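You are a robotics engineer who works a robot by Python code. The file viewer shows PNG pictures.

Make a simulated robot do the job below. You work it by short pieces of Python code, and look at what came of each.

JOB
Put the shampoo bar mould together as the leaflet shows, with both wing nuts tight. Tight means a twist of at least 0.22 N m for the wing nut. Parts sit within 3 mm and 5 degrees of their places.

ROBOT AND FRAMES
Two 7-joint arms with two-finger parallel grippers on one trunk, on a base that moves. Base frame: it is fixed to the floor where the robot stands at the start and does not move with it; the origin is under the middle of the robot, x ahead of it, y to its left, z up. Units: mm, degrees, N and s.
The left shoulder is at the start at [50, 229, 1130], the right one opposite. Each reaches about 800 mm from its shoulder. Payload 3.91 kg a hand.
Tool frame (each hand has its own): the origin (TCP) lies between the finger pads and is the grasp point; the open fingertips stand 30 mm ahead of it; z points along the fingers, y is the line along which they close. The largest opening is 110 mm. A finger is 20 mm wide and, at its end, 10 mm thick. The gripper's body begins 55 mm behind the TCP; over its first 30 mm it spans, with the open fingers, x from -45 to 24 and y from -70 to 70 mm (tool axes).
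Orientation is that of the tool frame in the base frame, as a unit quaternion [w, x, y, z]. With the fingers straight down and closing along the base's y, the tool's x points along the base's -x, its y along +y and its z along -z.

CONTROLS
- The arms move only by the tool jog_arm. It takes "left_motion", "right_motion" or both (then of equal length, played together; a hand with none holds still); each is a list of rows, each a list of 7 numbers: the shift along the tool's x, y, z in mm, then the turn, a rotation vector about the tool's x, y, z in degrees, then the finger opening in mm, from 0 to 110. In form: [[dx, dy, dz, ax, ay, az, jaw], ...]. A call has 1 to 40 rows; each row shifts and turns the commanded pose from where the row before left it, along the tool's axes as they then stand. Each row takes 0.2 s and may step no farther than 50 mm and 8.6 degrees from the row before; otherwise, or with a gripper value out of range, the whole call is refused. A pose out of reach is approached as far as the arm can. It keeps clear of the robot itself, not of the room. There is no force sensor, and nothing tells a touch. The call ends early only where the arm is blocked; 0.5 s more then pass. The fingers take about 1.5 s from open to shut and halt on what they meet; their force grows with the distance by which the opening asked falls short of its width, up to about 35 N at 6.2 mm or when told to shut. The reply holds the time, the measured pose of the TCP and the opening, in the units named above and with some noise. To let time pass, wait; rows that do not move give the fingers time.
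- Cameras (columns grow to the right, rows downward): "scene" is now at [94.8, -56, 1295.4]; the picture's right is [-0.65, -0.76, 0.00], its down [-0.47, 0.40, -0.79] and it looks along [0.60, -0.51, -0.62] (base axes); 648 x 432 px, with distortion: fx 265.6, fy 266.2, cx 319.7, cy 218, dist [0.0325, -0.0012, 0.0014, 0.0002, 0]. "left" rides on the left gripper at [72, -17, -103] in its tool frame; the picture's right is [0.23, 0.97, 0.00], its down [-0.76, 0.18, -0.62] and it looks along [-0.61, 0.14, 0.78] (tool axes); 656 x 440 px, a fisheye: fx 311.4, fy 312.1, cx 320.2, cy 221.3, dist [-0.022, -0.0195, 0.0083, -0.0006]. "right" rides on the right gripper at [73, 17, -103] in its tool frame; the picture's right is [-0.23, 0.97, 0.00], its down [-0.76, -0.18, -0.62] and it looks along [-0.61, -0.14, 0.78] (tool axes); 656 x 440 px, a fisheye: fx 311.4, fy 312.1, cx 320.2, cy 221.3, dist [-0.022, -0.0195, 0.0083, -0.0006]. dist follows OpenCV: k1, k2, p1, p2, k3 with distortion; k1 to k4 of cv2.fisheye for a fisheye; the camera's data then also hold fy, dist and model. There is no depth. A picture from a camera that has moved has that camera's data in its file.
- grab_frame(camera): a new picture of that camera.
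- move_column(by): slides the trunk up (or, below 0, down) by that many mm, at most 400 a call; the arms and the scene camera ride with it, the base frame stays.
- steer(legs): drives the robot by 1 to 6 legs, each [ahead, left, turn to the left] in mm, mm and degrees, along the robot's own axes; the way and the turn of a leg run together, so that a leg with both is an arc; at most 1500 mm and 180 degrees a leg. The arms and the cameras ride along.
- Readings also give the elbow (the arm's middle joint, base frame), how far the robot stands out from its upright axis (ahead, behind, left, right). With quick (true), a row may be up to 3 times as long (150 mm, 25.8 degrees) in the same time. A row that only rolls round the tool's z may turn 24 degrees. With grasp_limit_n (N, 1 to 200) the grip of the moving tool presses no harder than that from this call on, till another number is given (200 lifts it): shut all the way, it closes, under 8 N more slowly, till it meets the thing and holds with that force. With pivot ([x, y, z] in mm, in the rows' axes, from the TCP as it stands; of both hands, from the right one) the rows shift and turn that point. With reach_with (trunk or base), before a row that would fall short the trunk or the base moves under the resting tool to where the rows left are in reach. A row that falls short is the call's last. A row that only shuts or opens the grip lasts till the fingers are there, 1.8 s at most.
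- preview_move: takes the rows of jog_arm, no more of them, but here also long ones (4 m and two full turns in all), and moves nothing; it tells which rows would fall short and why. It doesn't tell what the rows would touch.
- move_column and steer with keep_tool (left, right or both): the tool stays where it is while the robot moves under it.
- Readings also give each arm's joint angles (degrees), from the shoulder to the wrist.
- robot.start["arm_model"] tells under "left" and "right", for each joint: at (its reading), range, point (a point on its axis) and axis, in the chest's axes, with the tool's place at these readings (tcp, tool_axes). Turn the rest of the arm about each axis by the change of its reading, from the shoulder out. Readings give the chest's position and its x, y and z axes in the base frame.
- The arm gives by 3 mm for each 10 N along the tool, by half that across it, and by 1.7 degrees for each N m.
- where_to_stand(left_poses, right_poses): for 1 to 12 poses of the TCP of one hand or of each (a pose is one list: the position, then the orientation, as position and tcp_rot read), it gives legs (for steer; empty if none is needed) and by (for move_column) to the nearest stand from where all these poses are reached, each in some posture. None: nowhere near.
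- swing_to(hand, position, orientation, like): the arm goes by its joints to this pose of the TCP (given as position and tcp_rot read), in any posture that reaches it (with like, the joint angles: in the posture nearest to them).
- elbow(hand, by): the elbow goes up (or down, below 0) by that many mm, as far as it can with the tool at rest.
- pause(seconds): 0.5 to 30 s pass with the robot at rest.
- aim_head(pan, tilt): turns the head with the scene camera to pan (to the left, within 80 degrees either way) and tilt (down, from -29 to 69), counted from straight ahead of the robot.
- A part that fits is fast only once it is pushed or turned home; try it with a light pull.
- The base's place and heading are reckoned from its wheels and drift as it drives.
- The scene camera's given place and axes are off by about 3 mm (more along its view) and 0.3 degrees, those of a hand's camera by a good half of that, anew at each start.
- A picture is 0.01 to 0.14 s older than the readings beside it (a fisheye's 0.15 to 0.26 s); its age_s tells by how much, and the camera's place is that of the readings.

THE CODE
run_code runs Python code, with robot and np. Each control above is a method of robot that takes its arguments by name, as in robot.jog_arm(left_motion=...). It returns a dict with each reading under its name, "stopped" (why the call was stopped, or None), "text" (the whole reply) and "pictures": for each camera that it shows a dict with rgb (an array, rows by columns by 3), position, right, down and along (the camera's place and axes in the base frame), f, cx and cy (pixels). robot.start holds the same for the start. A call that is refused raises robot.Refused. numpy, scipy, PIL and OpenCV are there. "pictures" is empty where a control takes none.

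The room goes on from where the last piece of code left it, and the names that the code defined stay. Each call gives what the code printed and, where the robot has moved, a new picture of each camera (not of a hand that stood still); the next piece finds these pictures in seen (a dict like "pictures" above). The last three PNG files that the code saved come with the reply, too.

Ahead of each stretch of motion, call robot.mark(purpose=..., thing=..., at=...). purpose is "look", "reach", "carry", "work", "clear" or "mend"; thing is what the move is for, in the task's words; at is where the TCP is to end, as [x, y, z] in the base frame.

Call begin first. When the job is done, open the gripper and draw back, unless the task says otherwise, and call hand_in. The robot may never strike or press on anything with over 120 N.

Request:
begin()

```text
The code runs in /workdir/runs/start0.
time_s: 0.0
left_position: [412.8, -52.2, 1157.0]
left_tcp_rot: [0.0, 0.0, 1.0, 0.0]
left_opening: 110.0
left_joint angles: [120.3, 3.1, -89.2, 74.9, -61.2, 99.7, -105.4]
left_elbow: [319.6, 224.3, 1286.3]
right_position: [277.0, -310.4, 1190.1]
right_tcp_rot: [0.0, 0.001, 1.0, 0.0]
right_opening: 110.0
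right_joint angles: [3.7, 119.2, 34.2, 118.2, -45.0, 104.3, -137.5]
right_elbow: [58.8, -494.5, 1293.2]
trunk travel left (down, up): [-350.0, 153.0]
robot x, y, heading: [4.6, 0.7, 0.0]
stands out: [458.0, 295.0, 295.0, 568.0]
chest position: [-0.2, 0.6, 1129.8]
chest axes: [[1.0, 0.0, 0.0], [0.0, 1.0, 0.0], [0.0, 0.0, 1.0]]
head pan, tilt: [-40.5, 38.1]
at 0 s; pictures: scene, right, left
```

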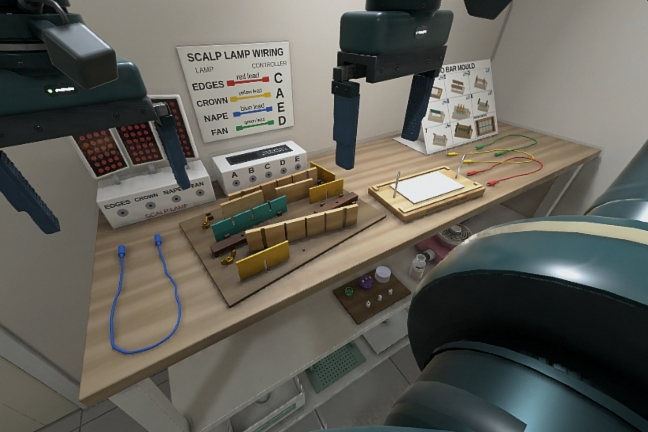

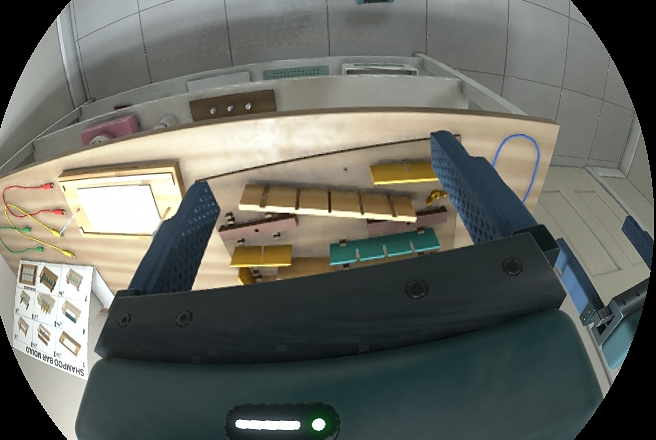

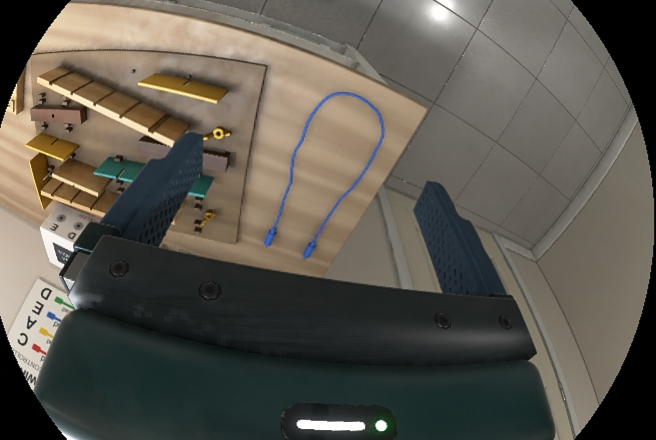

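```python
import cv2, json
from PIL import Image
print(robot.start.keys())
for k,v in robot.start.items():
    if k not in('pictures',): print(k, v)
for c,p in robot.start['pictures'].items():
    print(c,{k:v for k,v in p.items() if k!='rgb'})
def save(img,name,crop=None,s=1):
    if crop: img=img[crop[1]:crop[3],crop[0]:crop[2]]
    if s!=1: img=cv2.resize(img,None,fx=s,fy=s,interpolation=cv2.INTER_CUBIC)
    Image.fromarray(img).save(name)
P=robot.start['pictures']
save(P['scene']['rgb'],'a.png',(160,130,400,320),5)
save(P['scene']['rgb'],'b.png',(360,40,520,230),6)
save(P['right']['rgb'],'c.png',(0,240,130,400),7)
```

```text
dict_keys(['stopped', 'text', 'time_s', 'left_position', 'left_tcp_rot', 'left_opening', 'left_joint angles', 'left_elbow', 'right_position', 'right_tcp_rot', 'right_opening', 'right_joint angles', 'right_elbow', 'trunk travel left (down, up)', 'robot x, y, heading', 'stands out', 'chest position', 'chest axes', 'head pan, tilt', 'pictures', 'arm_model'])
stopped None
text time_s: 0.0
left_position: [412.8, -52.2, 1157.0]
left_tcp_rot: [0.0, 0.0, 1.0, 0.0]
left_opening: 110.0
left_joint angles: [120.3, 3.1, -89.2, 74.9, -61.2, 99.7, -105.4]
left_elbow: [319.6, 224.3, 1286.3]
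right_position: [277.0, -310.4, 1190.1]
right_tcp_rot: [0.0, 0.001, 1.0, 0.0]
right_opening: 110.0
right_joint angles: [3.7, 119.2, 34.2, 118.2, -45.0, 104.3, -137.5]
right_elbow: [58.8, -494.5, 1293.2]
trunk travel left (down, up): [-350.0, 153.0]
robot x, y, heading: [4.6, 0.7, 0.0]
stands out: [458.0, 295.0, 295.0, 568.0]
chest position: [-0.2, 0.6, 1129.8]
chest axes: [[1.0, 0.0, 0.0], [0.0, 1.0, 0.0], [0.0, 0.0, 1.0]]
head pan, tilt: [-40.5, 38.1]
time_s 0.0
left_position [412.8, -52.2, 1157.0]
left_tcp_rot [0.0, 0.0, 1.0, 0.0]
left_opening 110.0
left_joint angles [120.3, 3.1, -89.2, 74.9, -61.2, 99.7, -105.4]
left_elbow [319.6, 224.3, 1286.3]
right_position [277.0, -310.4, 1190.1]
right_tcp_rot [0.0, 0.001, 1.0, 0.0]
right_opening 110.0
right_joint angles [3.7, 119.2, 34.2, 118.2, -45.0, 104.3, -137.5]
right_elbow [58.8, -494.5, 1293.2]
trunk travel left (down, up) [-350.0, 153.0]
robot x, y, heading [4.6, 0.7, 0.0]
stands out [458.0, 295.0, 295.0, 568.0]
chest position [-0.2, 0.6, 1129.8]
chest axes [[1.0, 0.0, 0.0], [0.0, 1.0, 0.0], [0.0, 0.0, 1.0]]
head pan, tilt [-40.5, 38.1]
arm_model {'left': {'at': [120.26, 3.07, -89.17, 74.95, -61.15, 99.73, -105.39], 'range': [[-66.0, 170.0], [-23.0, 147.0], [-147.0, 147.0], [2.0, 144.0], [-164.0, 164.0], [-115.0, 115.0], [-172.0, 172.0]], 'point': [[50.0, 164.6, 0.0], [50.0, 229.0, 0.0], [130.2, 234.0, 46.8], [318.2, 225.6, 156.8], [359.7, 140.6, 182.5], [413.1, -53.2, 216.9], [413.1, -53.2, 161.9]], 'axis': [[0.0, -1.0, 0.0], [-0.5039, 0.0, 0.8638], [-0.8625, -0.0536, -0.5031], [0.5045, -0.0145, -0.8633], [-0.2617, 0.9503, -0.1689], [0.9641, 0.2655, 0.0], [0.0, -0.0001, 1.0]], 'slides': [False, False, False, False, False, False, False], 'tcp': [413.1, -53.2, 26.9], 'tool_axes': [[-1.0, -0.0001, 0.0], [-0.0001, 1.0, 0.0001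], [0.0, 0.0001, -1.0]]}, 'right': {'at': [3.65, 119.23, 34.2, 118.19, -44.97, 104.3, -137.47], 'range': [[-66.0, 170.0], [-23.0, 147.0], [-147.0, 147.0], [2.0, 144.0], [-164.0, 164.0], [-115.0, 115.0], [-172.0, 172.0]], 'point': [[50.0, -164.6, 0.0], [50.0, -229.0, 0.0], [47.1, -310.2, 45.3], [56.2, -494.0, 161.9], [131.8, -444.0, 199.4], [277.6, -310.6, 249.9], [277.6, -310.6, 194.9]], 'axis': [[0.0, -1.0, 0.0], [-0.998, 0.0, -0.0637], [-0.0311, -0.8726, 0.4874], [-0.6069, 0.4039, 0.6845], [0.7147, 0.6541, 0.2476], [-0.6751, 0.7377, -0.0002], [0.0006, 0.0002, -1.0]], 'slides': [False, False, False, False, False, False, False], 'tcp': [277.7, -310.5, 59.9], 'tool_axes': [[-1.0, 0.0011, -0.0006], [0.0011, 1.0, 0.0002], [0.0006, 0.0002, -1.0]]}}
scene {'position': array([  94.8,  -56. , 1295.4]), 'right': array([-0.6497, -0.7602,  0.    ]), 'down': array([-0.4696,  0.4013, -0.7864]), 'along': array([ 0.5979, -0.5109, -0.6177]), 'f': 265.6, 'cx': 319.7, 'cy': 218.0, 'fy': 266.2, 'dist': array([ 0.0325, -0.0012,  0.0014,  0.0002,  0.    ]), 'model': 'radial', 'age_s': 0.035}
right {'position': array([ 206.1, -293.3, 1292. ]), 'right': array([0.2294, 0.9733, 0.0011]), 'down': array([ 0.7615, -0.1802,  0.6226]), 'along': array([ 0.6062, -0.142 , -0.7825]), 'f': 311.4, 'cx': 320.2, 'cy': 221.3, 'fy': 312.1, 'dist': array([-0.022 , -0.0195,  0.0083, -0.0006]), 'model': 'fisheye', 'age_s': 0.215}
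left {'position': array([ 340.4,  -69.6, 1261.3]), 'right': array([-2.265e-01,  9.740e-01,  5.000e-04]), 'down': array([0.7616, 0.1768, 0.6234]), 'along': array([ 0.6071,  0.1415, -0.7819]), 'f': 311.4, 'cx': 320.2, 'cy': 221.3, 'fy': 312.1, 'dist': array([-0.022 , -0.0195,  0.0083, -0.0006]), 'model': 'fisheye', 'age_s': 0.191}
at 0 s; pictures: a.png, b.png, c.png
```

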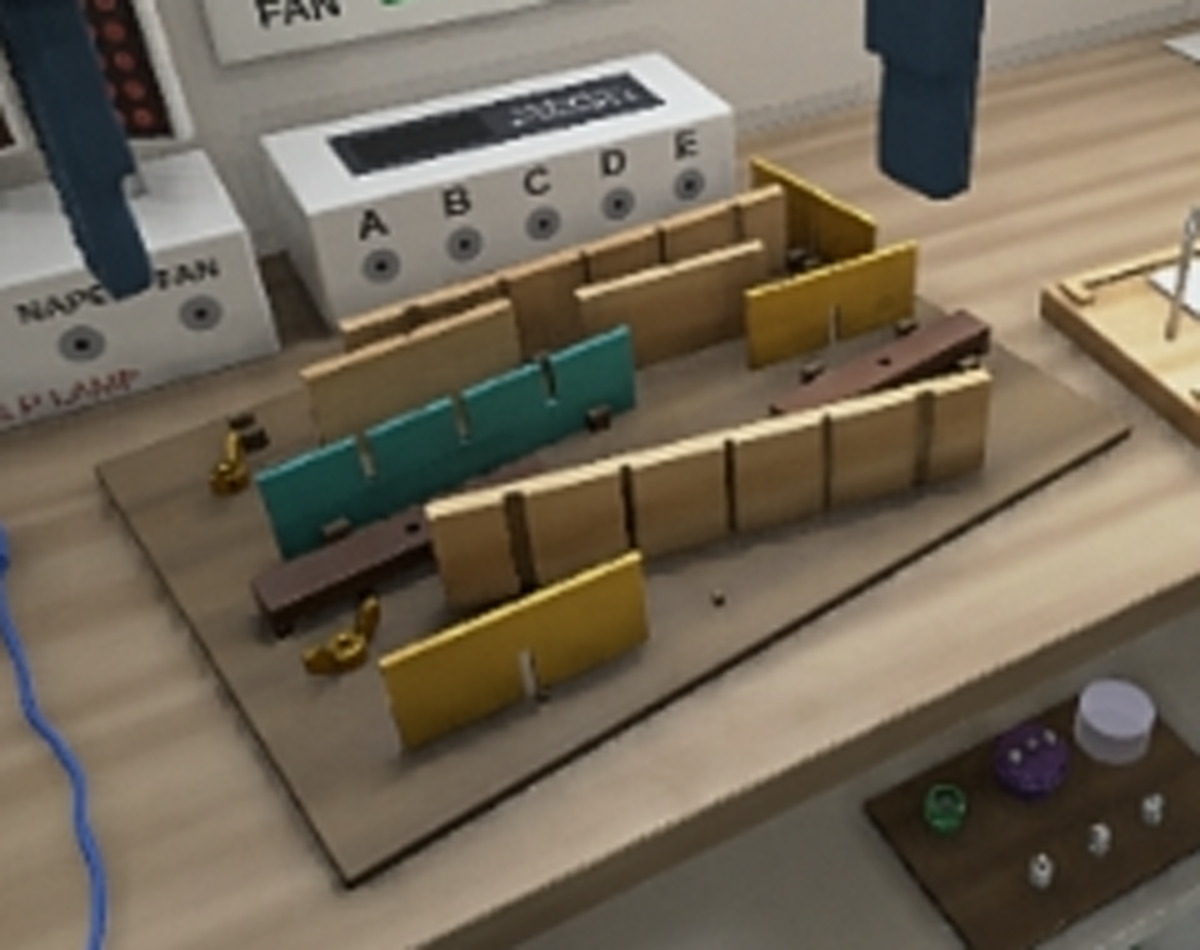

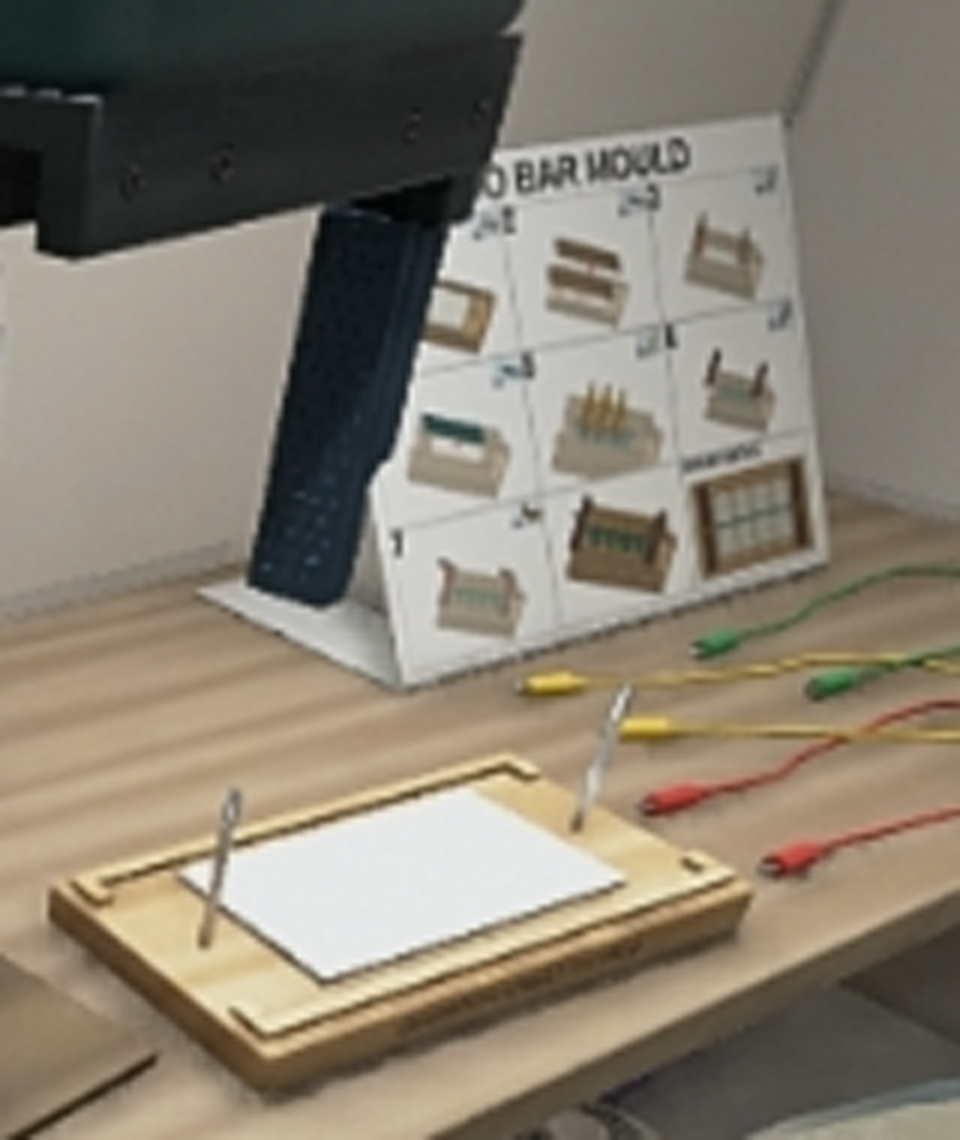

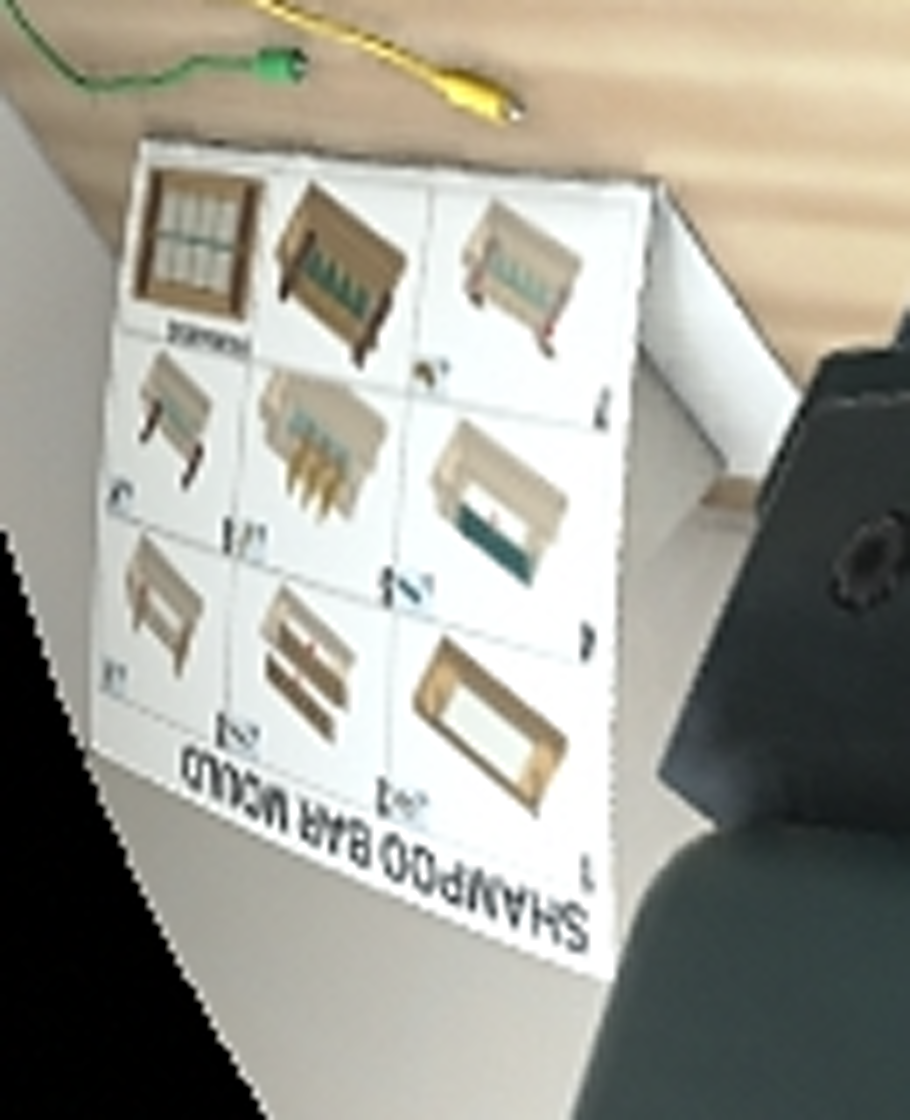

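```python
from scipy.spatial.transform import Rotation as Rot
from scipy.optimize import least_squares
np.set_printoptions(precision=2,suppress=True,linewidth=160)
def KD(p):
    return np.array([[p['f'],0,p['cx']],[0,p['fy'],p['cy']],[0,0,1.]]),np.array(p['dist'],float)
def camR(p):
    M=np.array([p['right'],p['down'],p['along']]).T
    U,S,Vt=np.linalg.svd(M); return U@Vt
def proj(p,X):
    X=np.atleast_2d(np.array(X,float)); c=(X-p['position'])@camR(p)
    K,D=KD(p)
    if p['model']=='fisheye':
        r=np.hypot(c[:,0],c[:,1])+1e-12; th=np.arctan2(r,c[:,2])
        td=th*(1+D[0]*th**2+D[1]*th**4+D[2]*th**6+D[3]*th**8)
        x=c[:,0]/r*td; y=c[:,1]/r*td
    else:
        a=c[:,0]/c[:,2]; b=c[:,1]/c[:,2]; r2=a*a+b*b
        k=1+D[0]*r2+D[1]*r2**2+D[4]*r2**3
        x=a*k+2*D[2]*a*b+D[3]*(r2+2*a*a); y=b*k+D[2]*(r2+2*b*b)+2*D[3]*a*b
    return np.c_[K[0,0]*x+K[0,2],K[1,1]*y+K[1,2]]
def ray(p,uv):
    uv=np.atleast_2d(np.array(uv,float)); K,D=KD(p)
    x=(uv[:,0]-K[0,2])/K[0,0]; y=(uv[:,1]-K[1,2])/K[1,1]
    if p['model']=='fisheye':
        td=np.hypot(x,y)+1e-12; th=td.copy()
        for i in range(20):
            f=th*(1+D[0]*th**2+D[1]*th**4+D[2]*th**6+D[3]*th**8)-td
            df=1+3*D[0]*th**2+5*D[1]*th**4+7*D[2]*th**6+9*D[3]*th**8
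            th-=f/df
        d=np.c_[x/td*np.sin(th),y/td*np.sin(th),np.cos(th)]
    else:
        u=cv2.undistortPointsIter(uv.reshape(-1,1,2),K,D,None,None,(3,50,1e-9)).reshape(-1,2)
        d=np.c_[u,np.ones(len(u))]; d/=np.linalg.norm(d,axis=1)[:,None]
    return d@camR(p).T
def onz(p,uv,z):
    d=ray(p,uv); t=(z-p['position'][2])/d[:,2]
    X=p['position']+d*t[:,None]
    return X[0] if len(X)==1 else X
def tri(obs):
    A=np.zeros((3,3)); b=np.zeros(3)
    for p,uv in obs:
        d=ray(p,uv)[0]; M=np.eye(3)-np.outer(d,d); A+=M; b+=M@p['position']
    X=np.linalg.solve(A,b)
    return X,[float(np.round(np.linalg.norm(proj(p,X)[0]-uv),2)) for p,uv in obs]
def zoom(p,name,crop,s=None,pts=None,lines=None,rot=False):
    img=p['rgb'] if isinstance(p,dict) else p
    x0,y0,x1,y1=[int(v) for v in crop]
    x0=max(x0,0);y0=max(y0,0);x1=min(x1,img.shape[1]);y1=min(y1,img.shape[0])
    if s is None: s=max(1,int(min(1300/(x1-x0),1000/(y1-y0))))
    im=cv2.resize(np.ascontiguousarray(img[y0:y1,x0:x1]),None,fx=s,fy=s,interpolation=cv2.INTER_CUBIC)
    st=10 if s>=5 else 20
    T=lambda u,v:((u-x0+.5)*s-.5,(v-y0+.5)*s-.5)
    for u in range((x0//st+1)*st,x1,st):
        a=int(T(u,0)[0]); cv2.line(im,(a,0),(a,8),(255,0,0),1); cv2.putText(im,str(u),(a-12,20),0,.38,(255,0,0),1)
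    for v in range((y0//st+1)*st,y1,st):
        a=int(T(0,v)[1]); cv2.line(im,(0,a),(8,a),(255,0,0),1); cv2.putText(im,str(v),(10,a+4),0,.38,(255,0,0),1)
    if pts is not None:
        for u,v in np.atleast_2d(pts):
            a,b=T(u,v); cv2.circle(im,(int(a*16),int(b*16)),40,(255,0,255),1,cv2.LINE_AA,4)
    if lines is not None:
        for L in lines:
            q=np.array([T(u,v) for u,v in L]); cv2.polylines(im,[(q*16).astype(np.int32)],False,(0,255,0),1,cv2.LINE_AA,4)
    Image.fromarray(im).save(name); print(name,'origin',x0,y0,'scale',s)
zoom(P['right'],'a.png',(180,110,480,300),4)
zoom(P['left'],'b.png',(10,40,290,260),4)
zoom(P['right'],'c.png',(40,140,200,260),7)
```

```text
a.png origin 180 110 scale 4
b.png origin 10 40 scale 4
c.png origin 40 140 scale 7
at 0 s; pictures: a.png, b.png, c.png
```

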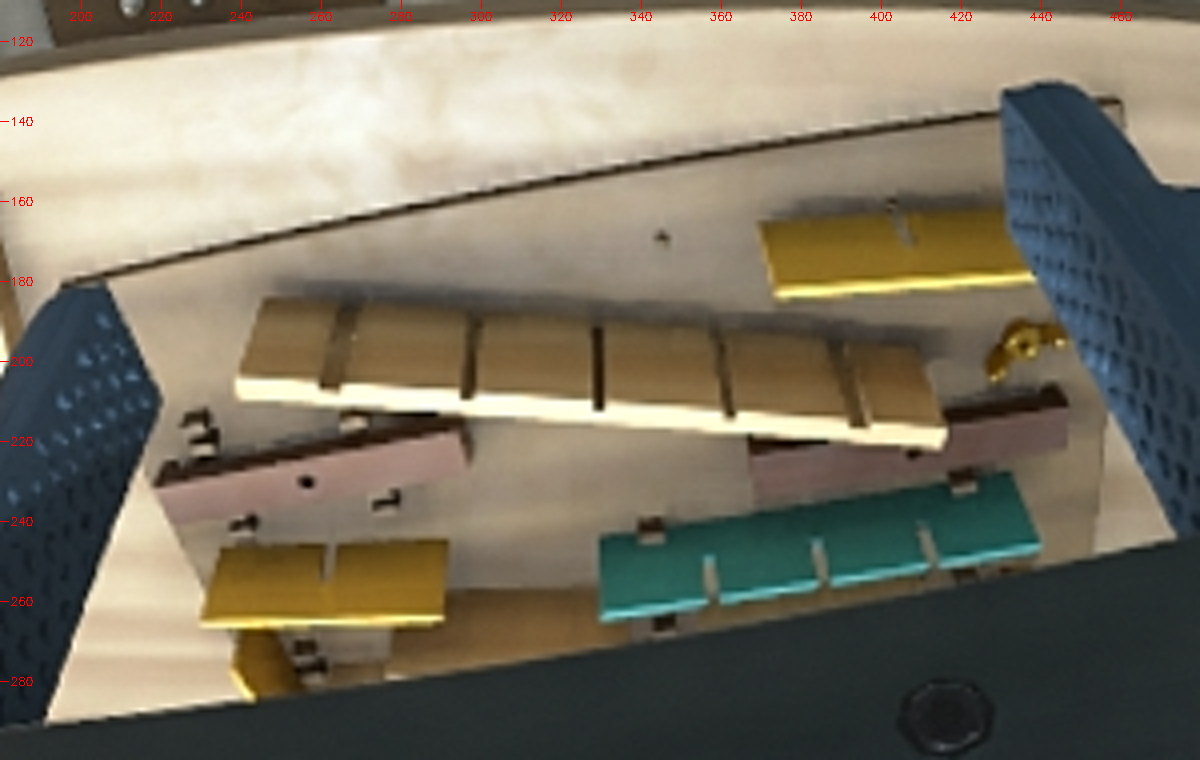

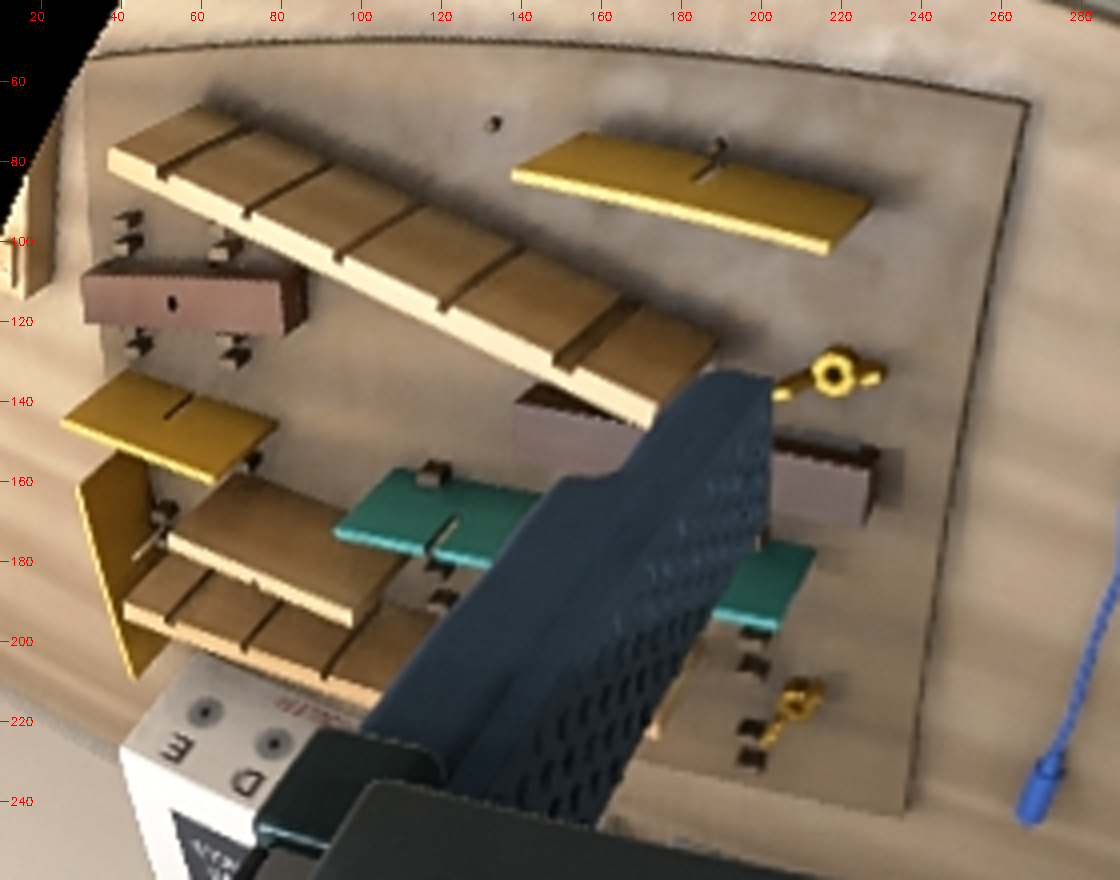

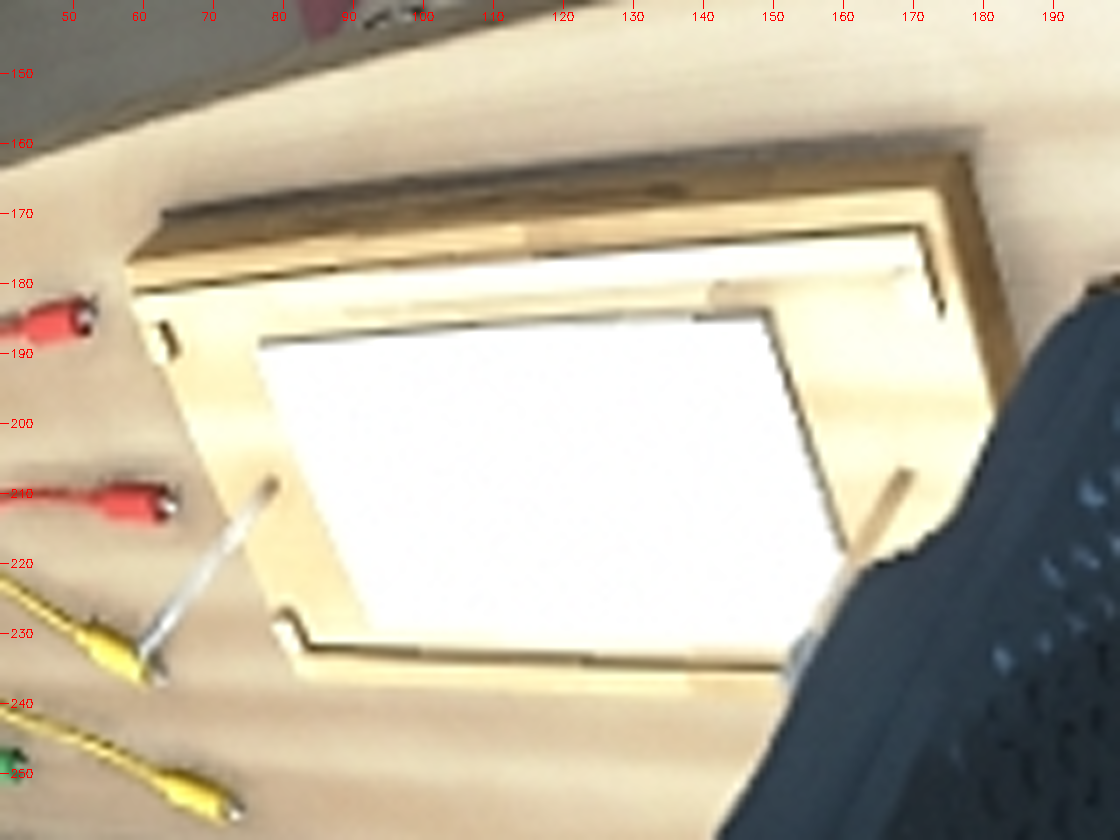

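```python
S,R,L=P['scene'],P['right'],P['left']
def sc(x,y): return (160+(x+.5)/5-.5,130+(y+.5)/5-.5)
def sb(x,y): return (360+(x+.5)/6-.5,40+(y+.5)/6-.5)
print('tray corner',tri([(S,sc(348,880)),(R,(460,135)),(L,(267,65))]))
print('peg',tri([(S,sc(718,598)),(R,(345,169)),(L,(133.3,70.5))]))
print('long wall top R',tri([(S,sc(988,374)),(R,(239,206.5)),(L,(37,80))]))
print('long wall top L',tri([(S,sc(428,512)),(R,(416,219)),(L,(173,144))]))
print('yellow top R',tri([(S,sc(638,553)),(R,(373.5,183)),(L,(138,83.5))]))
print('yellow top L',tri([(S,sc(382,662)),(L,(217,102))]))
print('nut',tri([(S,sc(347,645)),(R,(435.5,196)),(L,(218,133.5))]))
print('stud R base',tri([(S,sb(578,828)),(R,(78.5,208.5))]))
print('stud R top',tri([(S,sb(628,690)),(R,(59,234))]))
print('stud L base',tri([(S,sb(205,945)),(R,(169,207))]))
print('base corner nearL',tri([(S,sb(268,1062)),(R,(173.5,166.5))]))
print('base corner nearL bottom',tri([(S,sb(268,1095)),(R,(177.5,161.5))]))
print('base corner nearR',tri([(S,sb(752,885)),(R,(57.5,177))]))
def sc3(x,y): return ((x+.5)/7-.5,240+(y+.5)/7-.5)
print('leaflet BL',tri([(S,sb(402,686)),(R,sc3(655,183))]))
print('leaflet BR',tri([(S,sb(830,563)),(R,sc3(142,143))]))
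print('leaflet TR',tri([(S,sb(780,115)),(R,sc3(88,750))]))
for uv in [(81,403),(601,150),(100,225),(330,282)]: print(uv,onz(S,uv,860))
```

```text
tray corner (array([ 418.95, -117.99,  867.42]), [1.2, 0.57, 1.09])
peg (array([ 441.68, -307.98,  872.34]), [1.57, 1.01, 1.72])
long wall top R (array([ 435.77, -470.16,  925.66]), [1.51, 0.65, 1.95])
long wall top L (array([ 520.46, -214.64,  925.42]), [1.34, 0.37, 2.47])
yellow top R (array([ 446.3 , -271.13,  918.98]), [1.48, 0.78, 1.98])
yellow top L (array([ 461.16, -162.41,  918.25]), [1.2, 1.78])
nut (array([ 520.35, -167.53,  876.76]), [1.28, 0.41, 2.22])
stud R base (array([ 376.21, -858.19,  878.39]), [0.73, 0.83])
stud R top (array([ 387.29, -890.95,  941.41]), [1.06, 1.15])
stud L base (array([ 435.75, -625.41,  875.73]), [0.65, 0.96])
base corner nearL (array([ 365.57, -577.57,  871.74]), [0.68, 0.97])
base corner nearL bottom (array([ 363.64, -577.22,  855.47]), [0.03, 0.04])
base corner nearR (array([ 289.3 , -853.61,  886.56]), [1.1, 1.09])
leaflet BL (array([ 555.83, -994.55,  853.63]), [0.8, 1.02])
leaflet BR (array([  481.71, -1458.15,   840.06]), [0.82, 0.64])
leaflet TR (array([  600.94, -1390.53,  1129.25]), [1.94, 1.3])
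(81, 403) [417.44 102.12 860.  ]
(601, 150) [  145.76 -1487.99   860.  ]
(100, 225) [855.13  22.79 860.  ]
(330, 282) [ 343.31 -295.84  860.  ]
at 0 s; pictures: none, as the robot has not moved
```

```python
import time, os
print(os.cpu_count())
F0={c:[] for c in('scene','left','right')}
for c in F0:
    for i in range(5):
        r=robot.grab_frame(camera=c)
        p=r['pictures'][c]; F0[c].append(p)
        print(c,p['position'],np.round(p['along'],4).tolist(),p['age_s'])
print(r.keys()); print(r['text'])
print([a for a in dir(robot) if not a.startswith('_')])
```

```text
2
scene [  94.8  -56.  1295.4] [0.5979, -0.5109, -0.6177] 0.035
scene [  94.8  -56.  1295.4] [0.5979, -0.5109, -0.6177] 0.035
scene [  94.8  -56.  1295.4] [0.5979, -0.5109, -0.6177] 0.035
scene [  94.8  -56.  1295.4] [0.5979, -0.5109, -0.6177] 0.035
scene [  94.8  -56.  1295.4] [0.5979, -0.5109, -0.6177] 0.035
left [ 340.4  -69.6 1261.3] [0.6071, 0.1415, -0.7819] 0.191
left [ 340.4  -69.6 1261.3] [0.6071, 0.1415, -0.7819] 0.191
left [ 340.4  -69.6 1261.3] [0.6071, 0.1415, -0.7819] 0.191
left [ 340.4  -69.6 1261.3] [0.6071, 0.1415, -0.7819] 0.191
left [ 340.4  -69.6 1261.3] [0.6071, 0.1415, -0.7819] 0.191
right [ 206.1 -293.3 1292. ] [0.6062, -0.142, -0.7825] 0.215
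right [ 206.1 -293.3 1292. ] [0.6062, -0.142, -0.7825] 0.215
right [ 206.1 -293.3 1292. ] [0.6062, -0.142, -0.7825] 0.215
right [ 206.1 -293.3 1292. ] [0.6062, -0.142, -0.7825] 0.215
right [ 206.1 -293.3 1292. ] [0.6062, -0.142, -0.7825] 0.215
dict_keys(['stopped', 'text', 'taken', 'pictures'])
taken
['Refused', 'start']
at 0 s; pictures: none, as the robot has not moved
```

```python
for c in F0:
    a=np.array([p['rgb'] for p in F0[c]],float); print(c,a.std(0).mean(), np.abs(a[0]-P[c]['rgb']).mean())
print(r['taken'])
def ortho(p,z,x0,x1,y0,y1,s=1.0,T=None):
    # picture up = +x, picture left = +y
    xs=np.arange(x1,x0,-1/s); ys=np.arange(y1,y0,-1/s)
    X,Y=np.meshgrid(xs,ys,indexing='ij'); W=np.c_[X.ravel(),Y.ravel(),np.full(X.size,z)]
    if T is not None: W=W@T[:3,:3].T+T[:3,3]
    uv=proj(p,W).astype(np.float32).reshape(X.shape+(2,))
    im=cv2.remap(np.ascontiguousarray(p['rgb']),uv[...,0],uv[...,1],cv2.INTER_CUBIC)
    st=50 if s<3 else 10
    for x in range(int(np.ceil(x0/st))*st,int(x1),st):
        a=int((x1-x)*s); cv2.line(im,(0,a),(10,a),(255,0,0),1); cv2.putText(im,str(x),(12,a+4),0,.4,(255,0,0),1)
    for y in range(int(np.ceil(y0/st))*st,int(y1),st):
        a=int((y1-y)*s); cv2.line(im,(a,0),(a,10),(255,0,0),1); cv2.putText(im,str(y),(a-14,22),0,.4,(255,0,0),1)
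    return im
Image.fromarray(ortho(S,922,250,800,-950,0,1.3)).save('a.png')
Image.fromarray(ortho(S,865,200,850,-1000,0,1.3)).save('b.png')
```

```text
scene 0.6401621324924199 0.8033062319006249
left 2.44042253106281 3.567224454915004
right 2.8751613288139453 3.541645879526977
at 0 s; pictures: a.png, b.png
```

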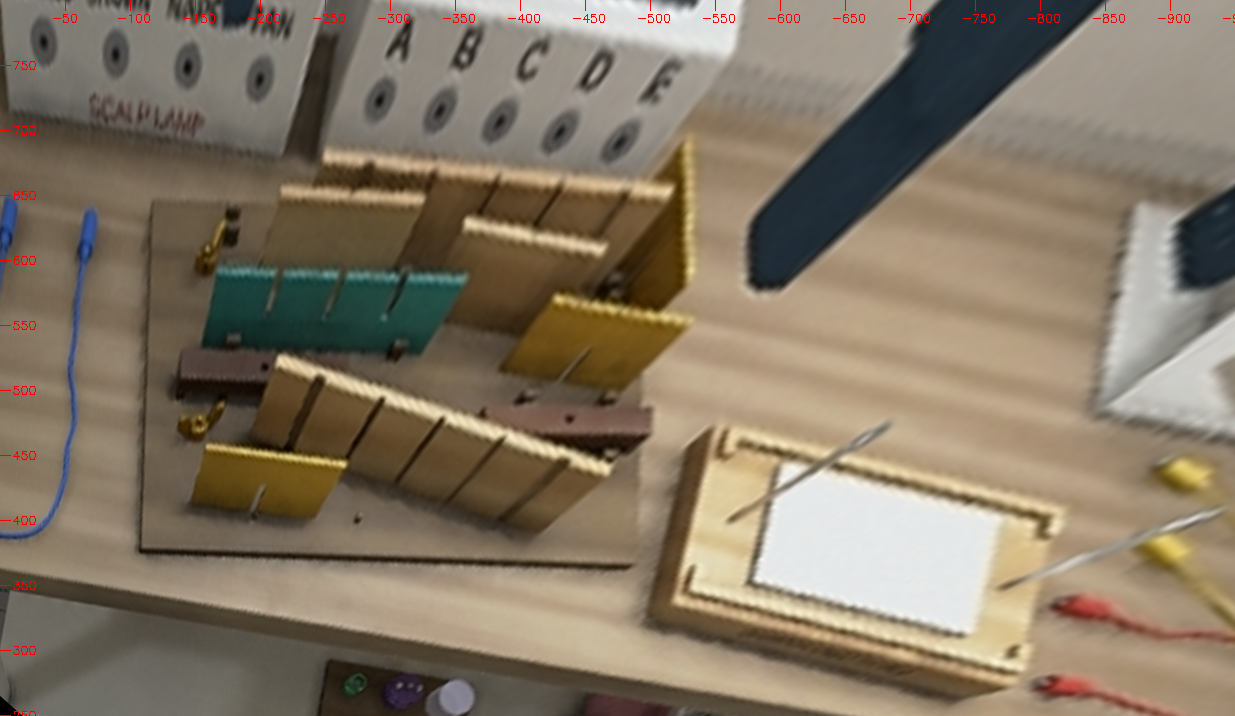

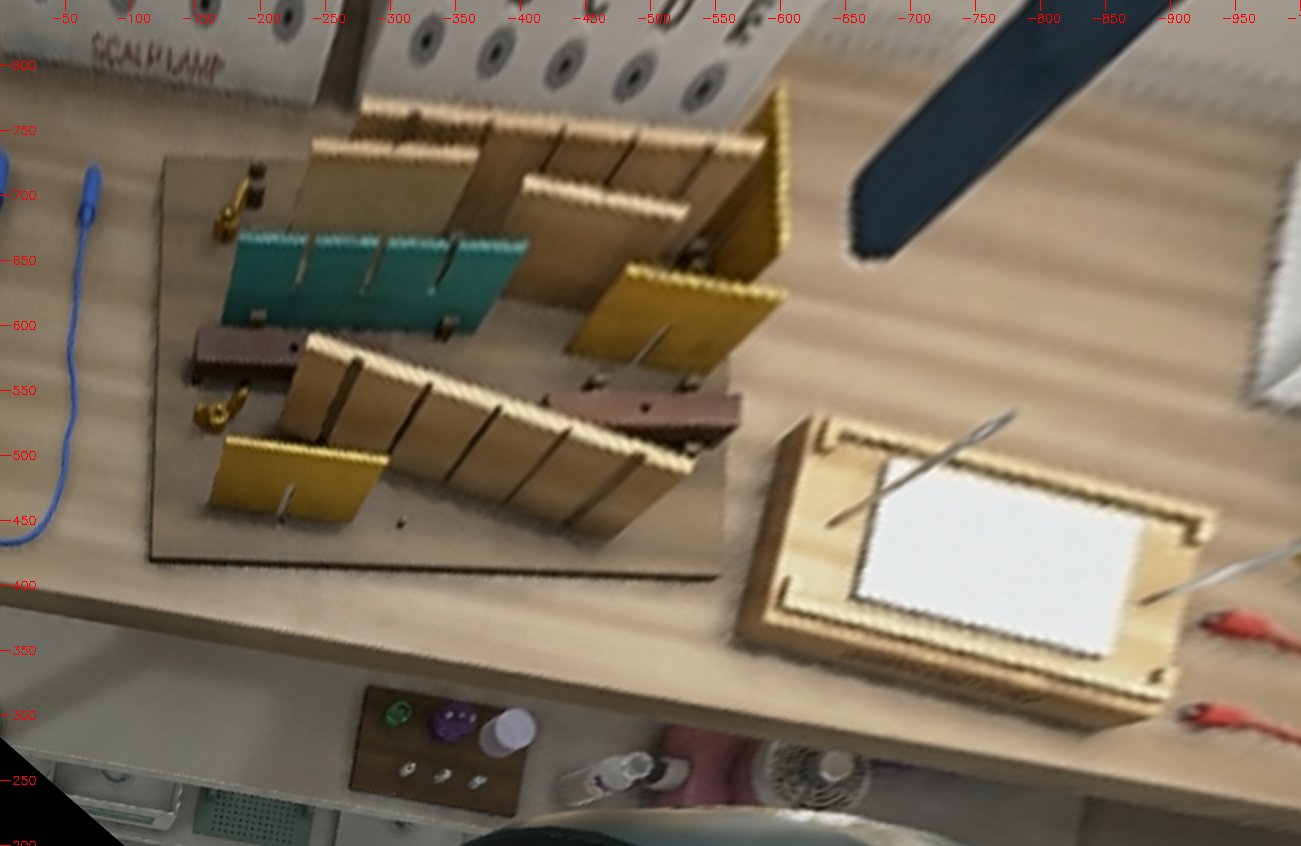

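```python
Image.fromarray(ortho(R,0,-100,900,-1300,500,0.7)).save('a.png')
Image.fromarray(ortho(L,0,-100,900,-1000,800,0.7)).save('b.png')
for z in (100,200,300,400): print(z,onz(R,[(357,3),(393,2)],z))
# table edge
for uv in [(81,403),(200,346),(330,282),(420,238),(520,190)]: print(uv,onz(S,uv,858))
for uv in [(559,124),(400,108),(300,114),(200,126),(100,144),(20,168)]: print(uv,onz(R,uv,858))
zoom(R,'c.png',(0,0,656,200),2)
```

```text
100 [[ 188.46 -152.22  100.  ]
 [ 202.69  -19.72  100.  ]]
200 [[ 189.94 -164.06  200.  ]
 [ 202.98  -42.67  200.  ]]
300 [[ 191.42 -175.89  300.  ]
 [ 203.26  -65.62  300.  ]]
400 [[ 192.9  -187.73  400.  ]
 [ 203.55  -88.57  400.  ]]
(81, 403) [418.92 102.84 858.  ]
(200, 346) [388.28 -48.59 858.  ]
(330, 282) [ 344.46 -296.94  858.  ]
(420, 238) [ 300.96 -551.78  858.  ]
(520, 190) [ 229.86 -966.9   858.  ]
(559, 124) [422.58 102.85 858.  ]
(400, 108) [ 363.33 -209.82  858.  ]
(300, 114) [ 342.66 -355.06  858.  ]
(200, 126) [ 317.14 -509.51  858.  ]
(100, 144) [ 276.32 -719.73  858.  ]
(20, 168) [  219.37 -1032.24   858.  ]
c.png origin 0 0 scale 2
at 0 s; pictures: a.png, b.png, c.png
```

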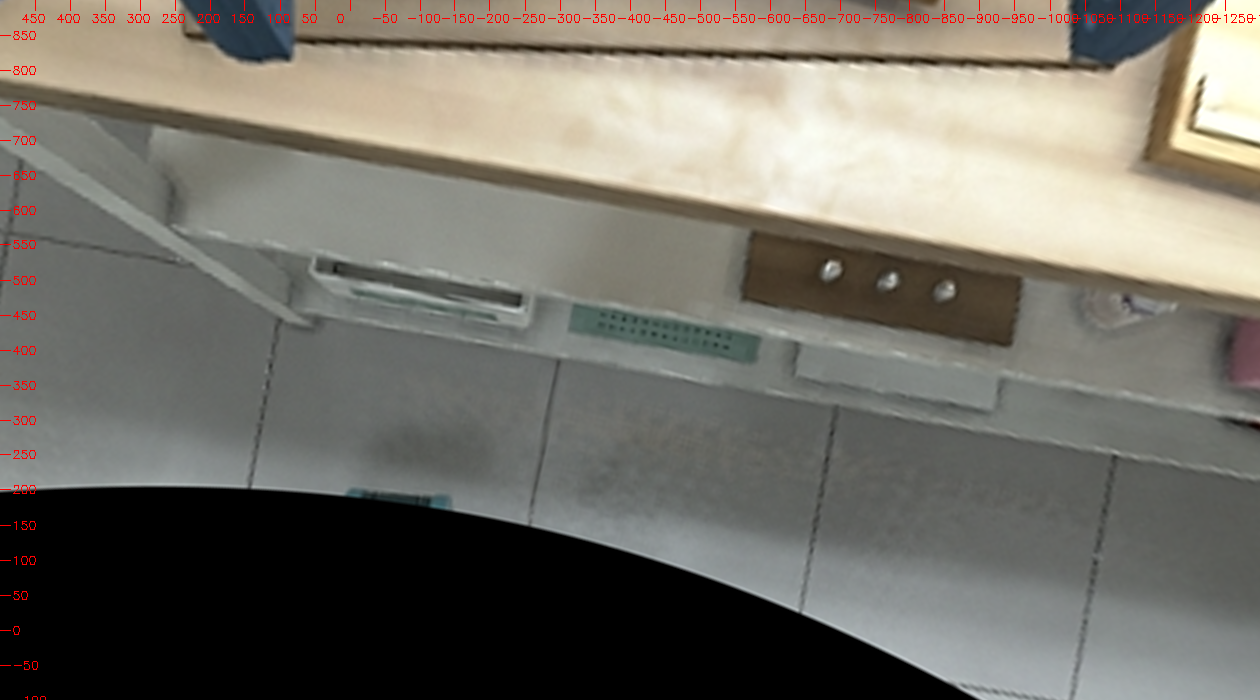

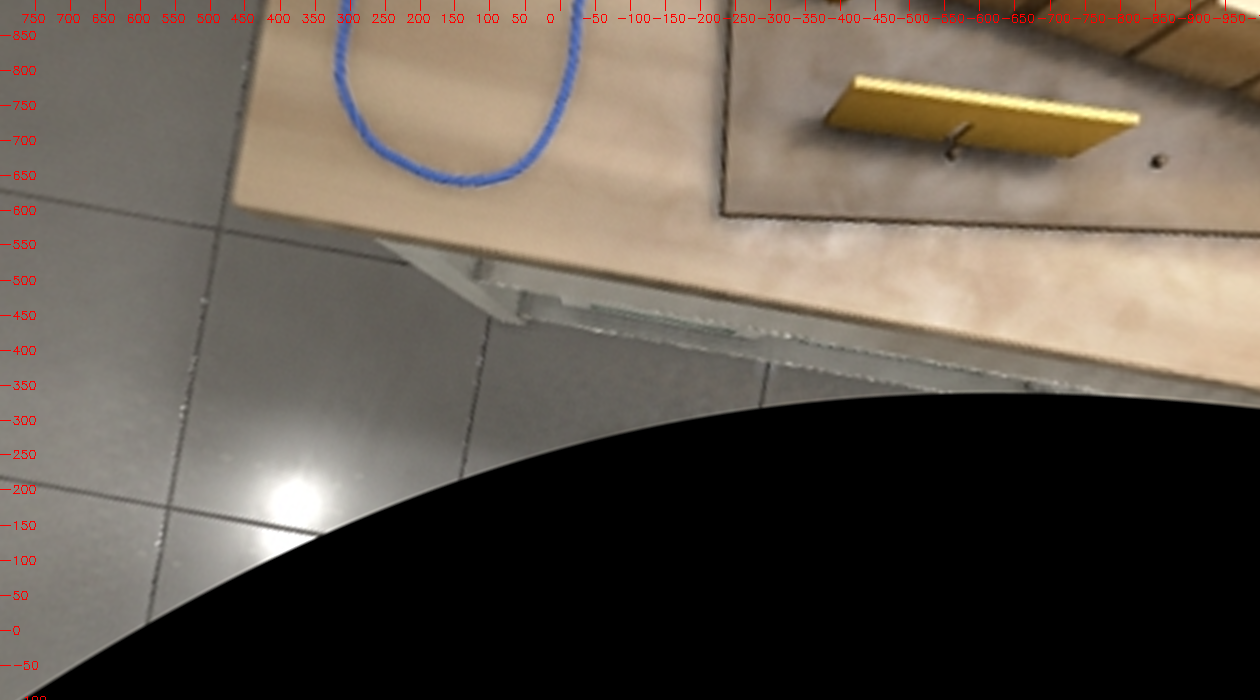

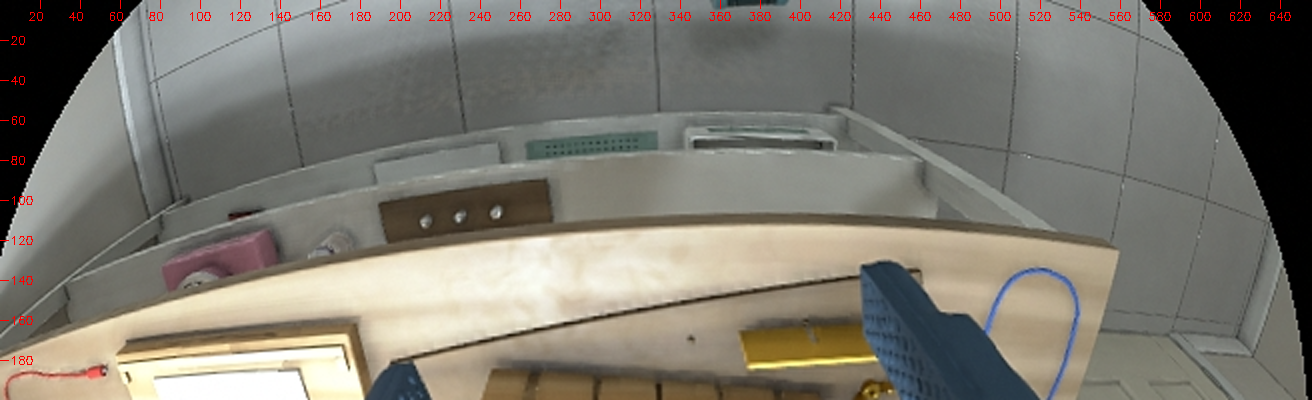

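```python
AM=robot.start['arm_model']
def rotax(a,t):
    a=np.array(a,float); a/=np.linalg.norm(a); K=np.array([[0,-a[2],a[1]],[a[2],0,-a[0]],[-a[1],a[0],0]])
    return np.eye(3)+np.sin(t)*K+(1-np.cos(t))*K@K
def Rz(d): return rotax([0,0,1],np.radians(d))
def Rx(d): return rotax([1,0,0],np.radians(d))
def Ry(d): return rotax([0,1,0],np.radians(d))
def fk(hand,q,full=False):
    m=AM[hand]; Rr=np.eye(3); t=np.zeros(3); pts=[]; axs=[]
    for i in range(7):
        p=np.array(m['point'][i]); pts.append(Rr@p+t); axs.append(Rr@np.array(m['axis'][i]))
        Q=rotax(m['axis'][i],np.radians(q[i]-m['at'][i])); t=Rr@(p-Q@p)+t; Rr=Rr@Q
    pos=Rr@np.array(m['tcp'])+t; RR=Rr@np.array(m['tool_axes']).T
    return (pos,RR,np.array(pts),np.array(axs)) if full else (pos,RR)
def down(yaw):
    # fingers down, tool x pointing along base direction 'yaw'
    c,s=np.cos(np.radians(yaw)),np.sin(np.radians(yaw))
    return np.array([[c,s,0],[s,-c,0],[0,0,-1.]])
def ik(hand,pos,RR,q0,it=80):
    q=np.array(q0,float); rg=np.array(AM[hand]['range'])
    for k in range(it):
        p,Rm,pts,axs=fk(hand,q,True)
        e=np.r_[pos-p,200*Rot.from_matrix(RR@Rm.T).as_rotvec()]
        if np.linalg.norm(e)<.05: break
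        J=np.array([np.r_[np.cross(axs[i],p-pts[i]),200*axs[i]] for i in range(7)]).T
        dq=np.degrees(J.T@np.linalg.solve(J@J.T+100*np.eye(6),e)); dq*=min(1,15/np.abs(dq).max())
        q=np.clip(q+dq,rg[:,0],rg[:,1])
    return q,np.linalg.norm(e)
tg={'wallA':(480,-341,935),'wallB':(668,-382,935),'end1':(651,-271,935),'end2':(620,-411,935),'teal':(590,-263,935),'y1':(450,-213,935),'y2':(563,-478,935),'y3':(638,-528,935),'bar1':(560,-220,905),'bar2':(520,-480,905),'nut1':(520,-167,900),'nut2':(680,-175,900),'mould':(405,-745,950),'studL':(435,-625,980),'studR':(376,-858,980)}
for (bx,by,h) in [(-17,-527,-39.5),(0,-520,-35),(10,-540,-30)]:
    print(bx,by,h)
    for n,X in tg.items():
        Xc=Rz(-h)@(np.array(X)-[bx,by,1130]); out=[]
        sh=np.array([50,229,0]); d=np.linalg.norm(Xc+[0,0,190]-sh)
        q,e=ik('left',Xc,down(180),AM['left']['at'])
        print('  ',n,Xc,round(d),q.round(),round(e,1))
```

```text
-17 -527 -39.5
   wallA [ 265.19  459.65 -195.  ] 315 [ 107.  109. -104.  125.  -93.   95. -163.] 0.0
   wallB [ 436.33  547.6  -195.  ] 501 [  99.   77. -102.   78.  -87.   87. -172.] 28.2
   end1 [ 352.61  622.44 -195.  ] 496 [ 105.   91. -106.   79.  -90.   89. -172.] 70.5
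   end2 [ 417.74  494.69 -195.  ] 454 [ 102.   80. -105.   92.  -88.   87. -169.] 0.0
   teal [ 300.45  589.81 -195.  ] 439 [ 101.  102.  -99.   96.  -92.   91. -172.] 50.5
   y1 [ 160.62  539.34 -195.  ] 330 [  90.  130.  -91.  122.  -91.   89. -172.] 54.7
   y2 [ 416.37  406.73 -195.  ] 407 [ 102.   76. -105.  104.  -88.   86. -153.] 0.0
   y3 [ 506.05  415.86 -195.  ] 493 [  99.   61. -104.   80.  -85.   85. -162.] 0.0
   bar1 [ 249.95  603.91 -225.  ] 426 [  92.  110.  -98.   99.  -92.   85. -172.] 66.7
   bar2 [ 384.47  377.84 -225.  ] 368 [ 100.   79. -108.  114.  -91.   82. -146.] 0.0
   nut1 [ 185.37  619.36 -230.  ] 415 [  88.  120.  -96.  102.  -91.   82. -172.] 92.2
   nut2 [ 313.92  714.96 -230.  ] 554 [ 103.   89. -112.   58.  -85.   82. -172.] 140.4
   mould [ 464.29  100.21 -180.  ] 434 [ 102.   29. -104.   97.  -81.   81. -114.] 0.0
   studL [ 411.11  211.89 -150.  ] 364 [ 106.   53. -102.  115.  -81.   87. -119.] 0.0
   studR [ 513.79   -5.43 -150.  ] 521 [ 102.    7. -101.   71.  -76.   85. -118.] 0.0
0 -520 -35
   wallA [ 290.52  421.94 -195.  ] 308 [ 106.  101. -105.  127.  -92.   92. -154.] 0.0
   wallB [ 468.04  496.19 -195.  ] 496 [ 100.   71. -104.   79.  -86.   86. -172.] 1.7
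   end1 [ 390.45  577.37 -195.  ] 487 [ 103.   86. -105.   82.  -89.   88. -172.] 41.7
   end2 [ 445.35  444.9  -195.  ] 450 [ 101.   74. -105.   93.  -87.   86. -162.] 0.0
   teal [ 335.89  548.93 -195.  ] 429 [ 105.   97. -104.   98.  -92.   91. -172.] 21.1
   y1 [ 192.53  509.59 -195.  ] 315 [  97.  124.  -95.  126.  -93.   93. -172.] 23.6
   y2 [ 437.09  357.33 -195.  ] 408 [ 102.   69. -105.  104.  -87.   85. -145.] 0.0
   y3 [ 527.21  359.39 -195.  ] 495 [  98.   54. -104.   79.  -84.   84. -155.] 0.0
   bar1 [ 286.65  566.95 -225.  ] 414 [  97.  105. -102.  102.  -93.   86. -172.] 37.0
   bar2 [ 403.02  331.03 -225.  ] 369 [ 100.   71. -108.  113.  -91.   81. -138.] 0.0
   nut1 [ 223.49  587.42 -230.  ] 400 [  88.  116.  -96.  106.  -91.   82. -172.] 61.9
   nut2 [ 359.14  672.64 -230.  ] 542 [  97.   86. -107.   63.  -85.   82. -172.] 109.1
   mould [ 460.81   47.99 -180.  ] 449 [ 102.   21. -104.   93.  -79.   80. -110.] 0.0
   studL [ 416.56  163.49 -150.  ] 375 [ 106.   44. -102.  112.  -80.   85. -114.] 0.0
   studR [ 501.87  -61.21 -150.  ] 539 [ 102.   -2. -101.   64.  -74.   85. -116.] 0.0
10 -540 -30
   wallA [ 307.53  407.34 -195.  ] 313 [ 105.   96. -105.  126.  -91.   91. -150.] 0.0
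   wallB [ 490.84  465.83 -195.  ] 500 [  99.   66. -104.   78.  -85.   85. -169.] 0.0
   end1 [ 420.62  553.46 -195.  ] 493 [ 100.   80. -103.   80.  -88.   87. -172.] 29.3
   end2 [ 463.78  416.72 -195.  ] 454 [ 101.   69. -105.   91.  -86.   85. -158.] 0.0
   teal [ 363.79  529.89 -195.  ] 435 [ 105.   91. -105.   97.  -90.   89. -172.] 8.3
   y1 [ 217.55  503.19 -195.  ] 321 [ 103.  120.  -99.  124.  -94.   96. -172.] 11.1
   y2 [ 447.91  330.19 -195.  ] 411 [ 101.   64. -105.  103.  -86.   84. -142.] 0.0
   y3 [ 537.86  324.39 -195.  ] 497 [  98.   49. -104.   79.  -83.   84. -151.] 0.0
   bar1 [ 316.31  552.13 -225.  ] 420 [ 101.  100. -106.  101.  -93.   86. -172.] 24.2
   bar2 [ 411.67  306.96 -225.  ] 372 [ 100.   66. -108.  113.  -90.   80. -134.] 0.0
   nut1 [ 255.17  578.03 -230.  ] 407 [  91.  110.  -98.  104.  -92.   83. -172.] 49.0
   nut2 [ 397.74  651.1  -230.  ] 548 [  91.   80. -100.   60.  -85.   82. -172.] 97.5
   mould [ 444.58   19.96 -180.  ] 447 [ 102.   17. -104.   94.  -79.   80. -106.] 0.0
   studL [ 410.56  138.89 -150.  ] 374 [ 106.   40. -102.  112.  -79.   84. -110.] 0.0
   studR [ 475.97  -92.4  -150.  ] 535 [ 103.   -6. -101.   65.  -73.   84. -111.] 0.0
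at 0 s; pictures: none, as the robot has not moved
```

```python
robot.mark(purpose='look',thing='shampoo bar mould and its parts',at=[413,-52,1157])
r=robot.aim_head(pan=12,tilt=52)
print(r['text'])
```

```text
time_s: 1.6
left_position: [412.8, -52.2, 1157.0]
left_tcp_rot: [0.0, 0.0, 1.0, 0.0]
left_opening: 110.0
left_joint angles: [120.3, 3.1, -89.2, 74.9, -61.2, 99.7, -105.4]
left_elbow: [319.6, 224.3, 1286.3]
right_position: [277.0, -310.4, 1190.1]
right_tcp_rot: [0.0, 0.001, 1.0, 0.0]
right_opening: 110.0
right_joint angles: [3.7, 119.2, 34.2, 118.2, -45.0, 104.3, -137.5]
right_elbow: [58.8, -494.5, 1293.2]
trunk travel left (down, up): [-350.0, 153.0]
robot x, y, heading: [4.6, 0.7, 0.0]
stands out: [458.0, 295.0, 295.0, 568.0]
chest position: [-0.2, 0.6, 1129.8]
chest axes: [[1.0, 0.0, 0.0], [0.0, 1.0, 0.0], [0.0, 0.0, 1.0]]
head pan, tilt: [12.0, 52.0]
at 2 s; pictures: scene
```

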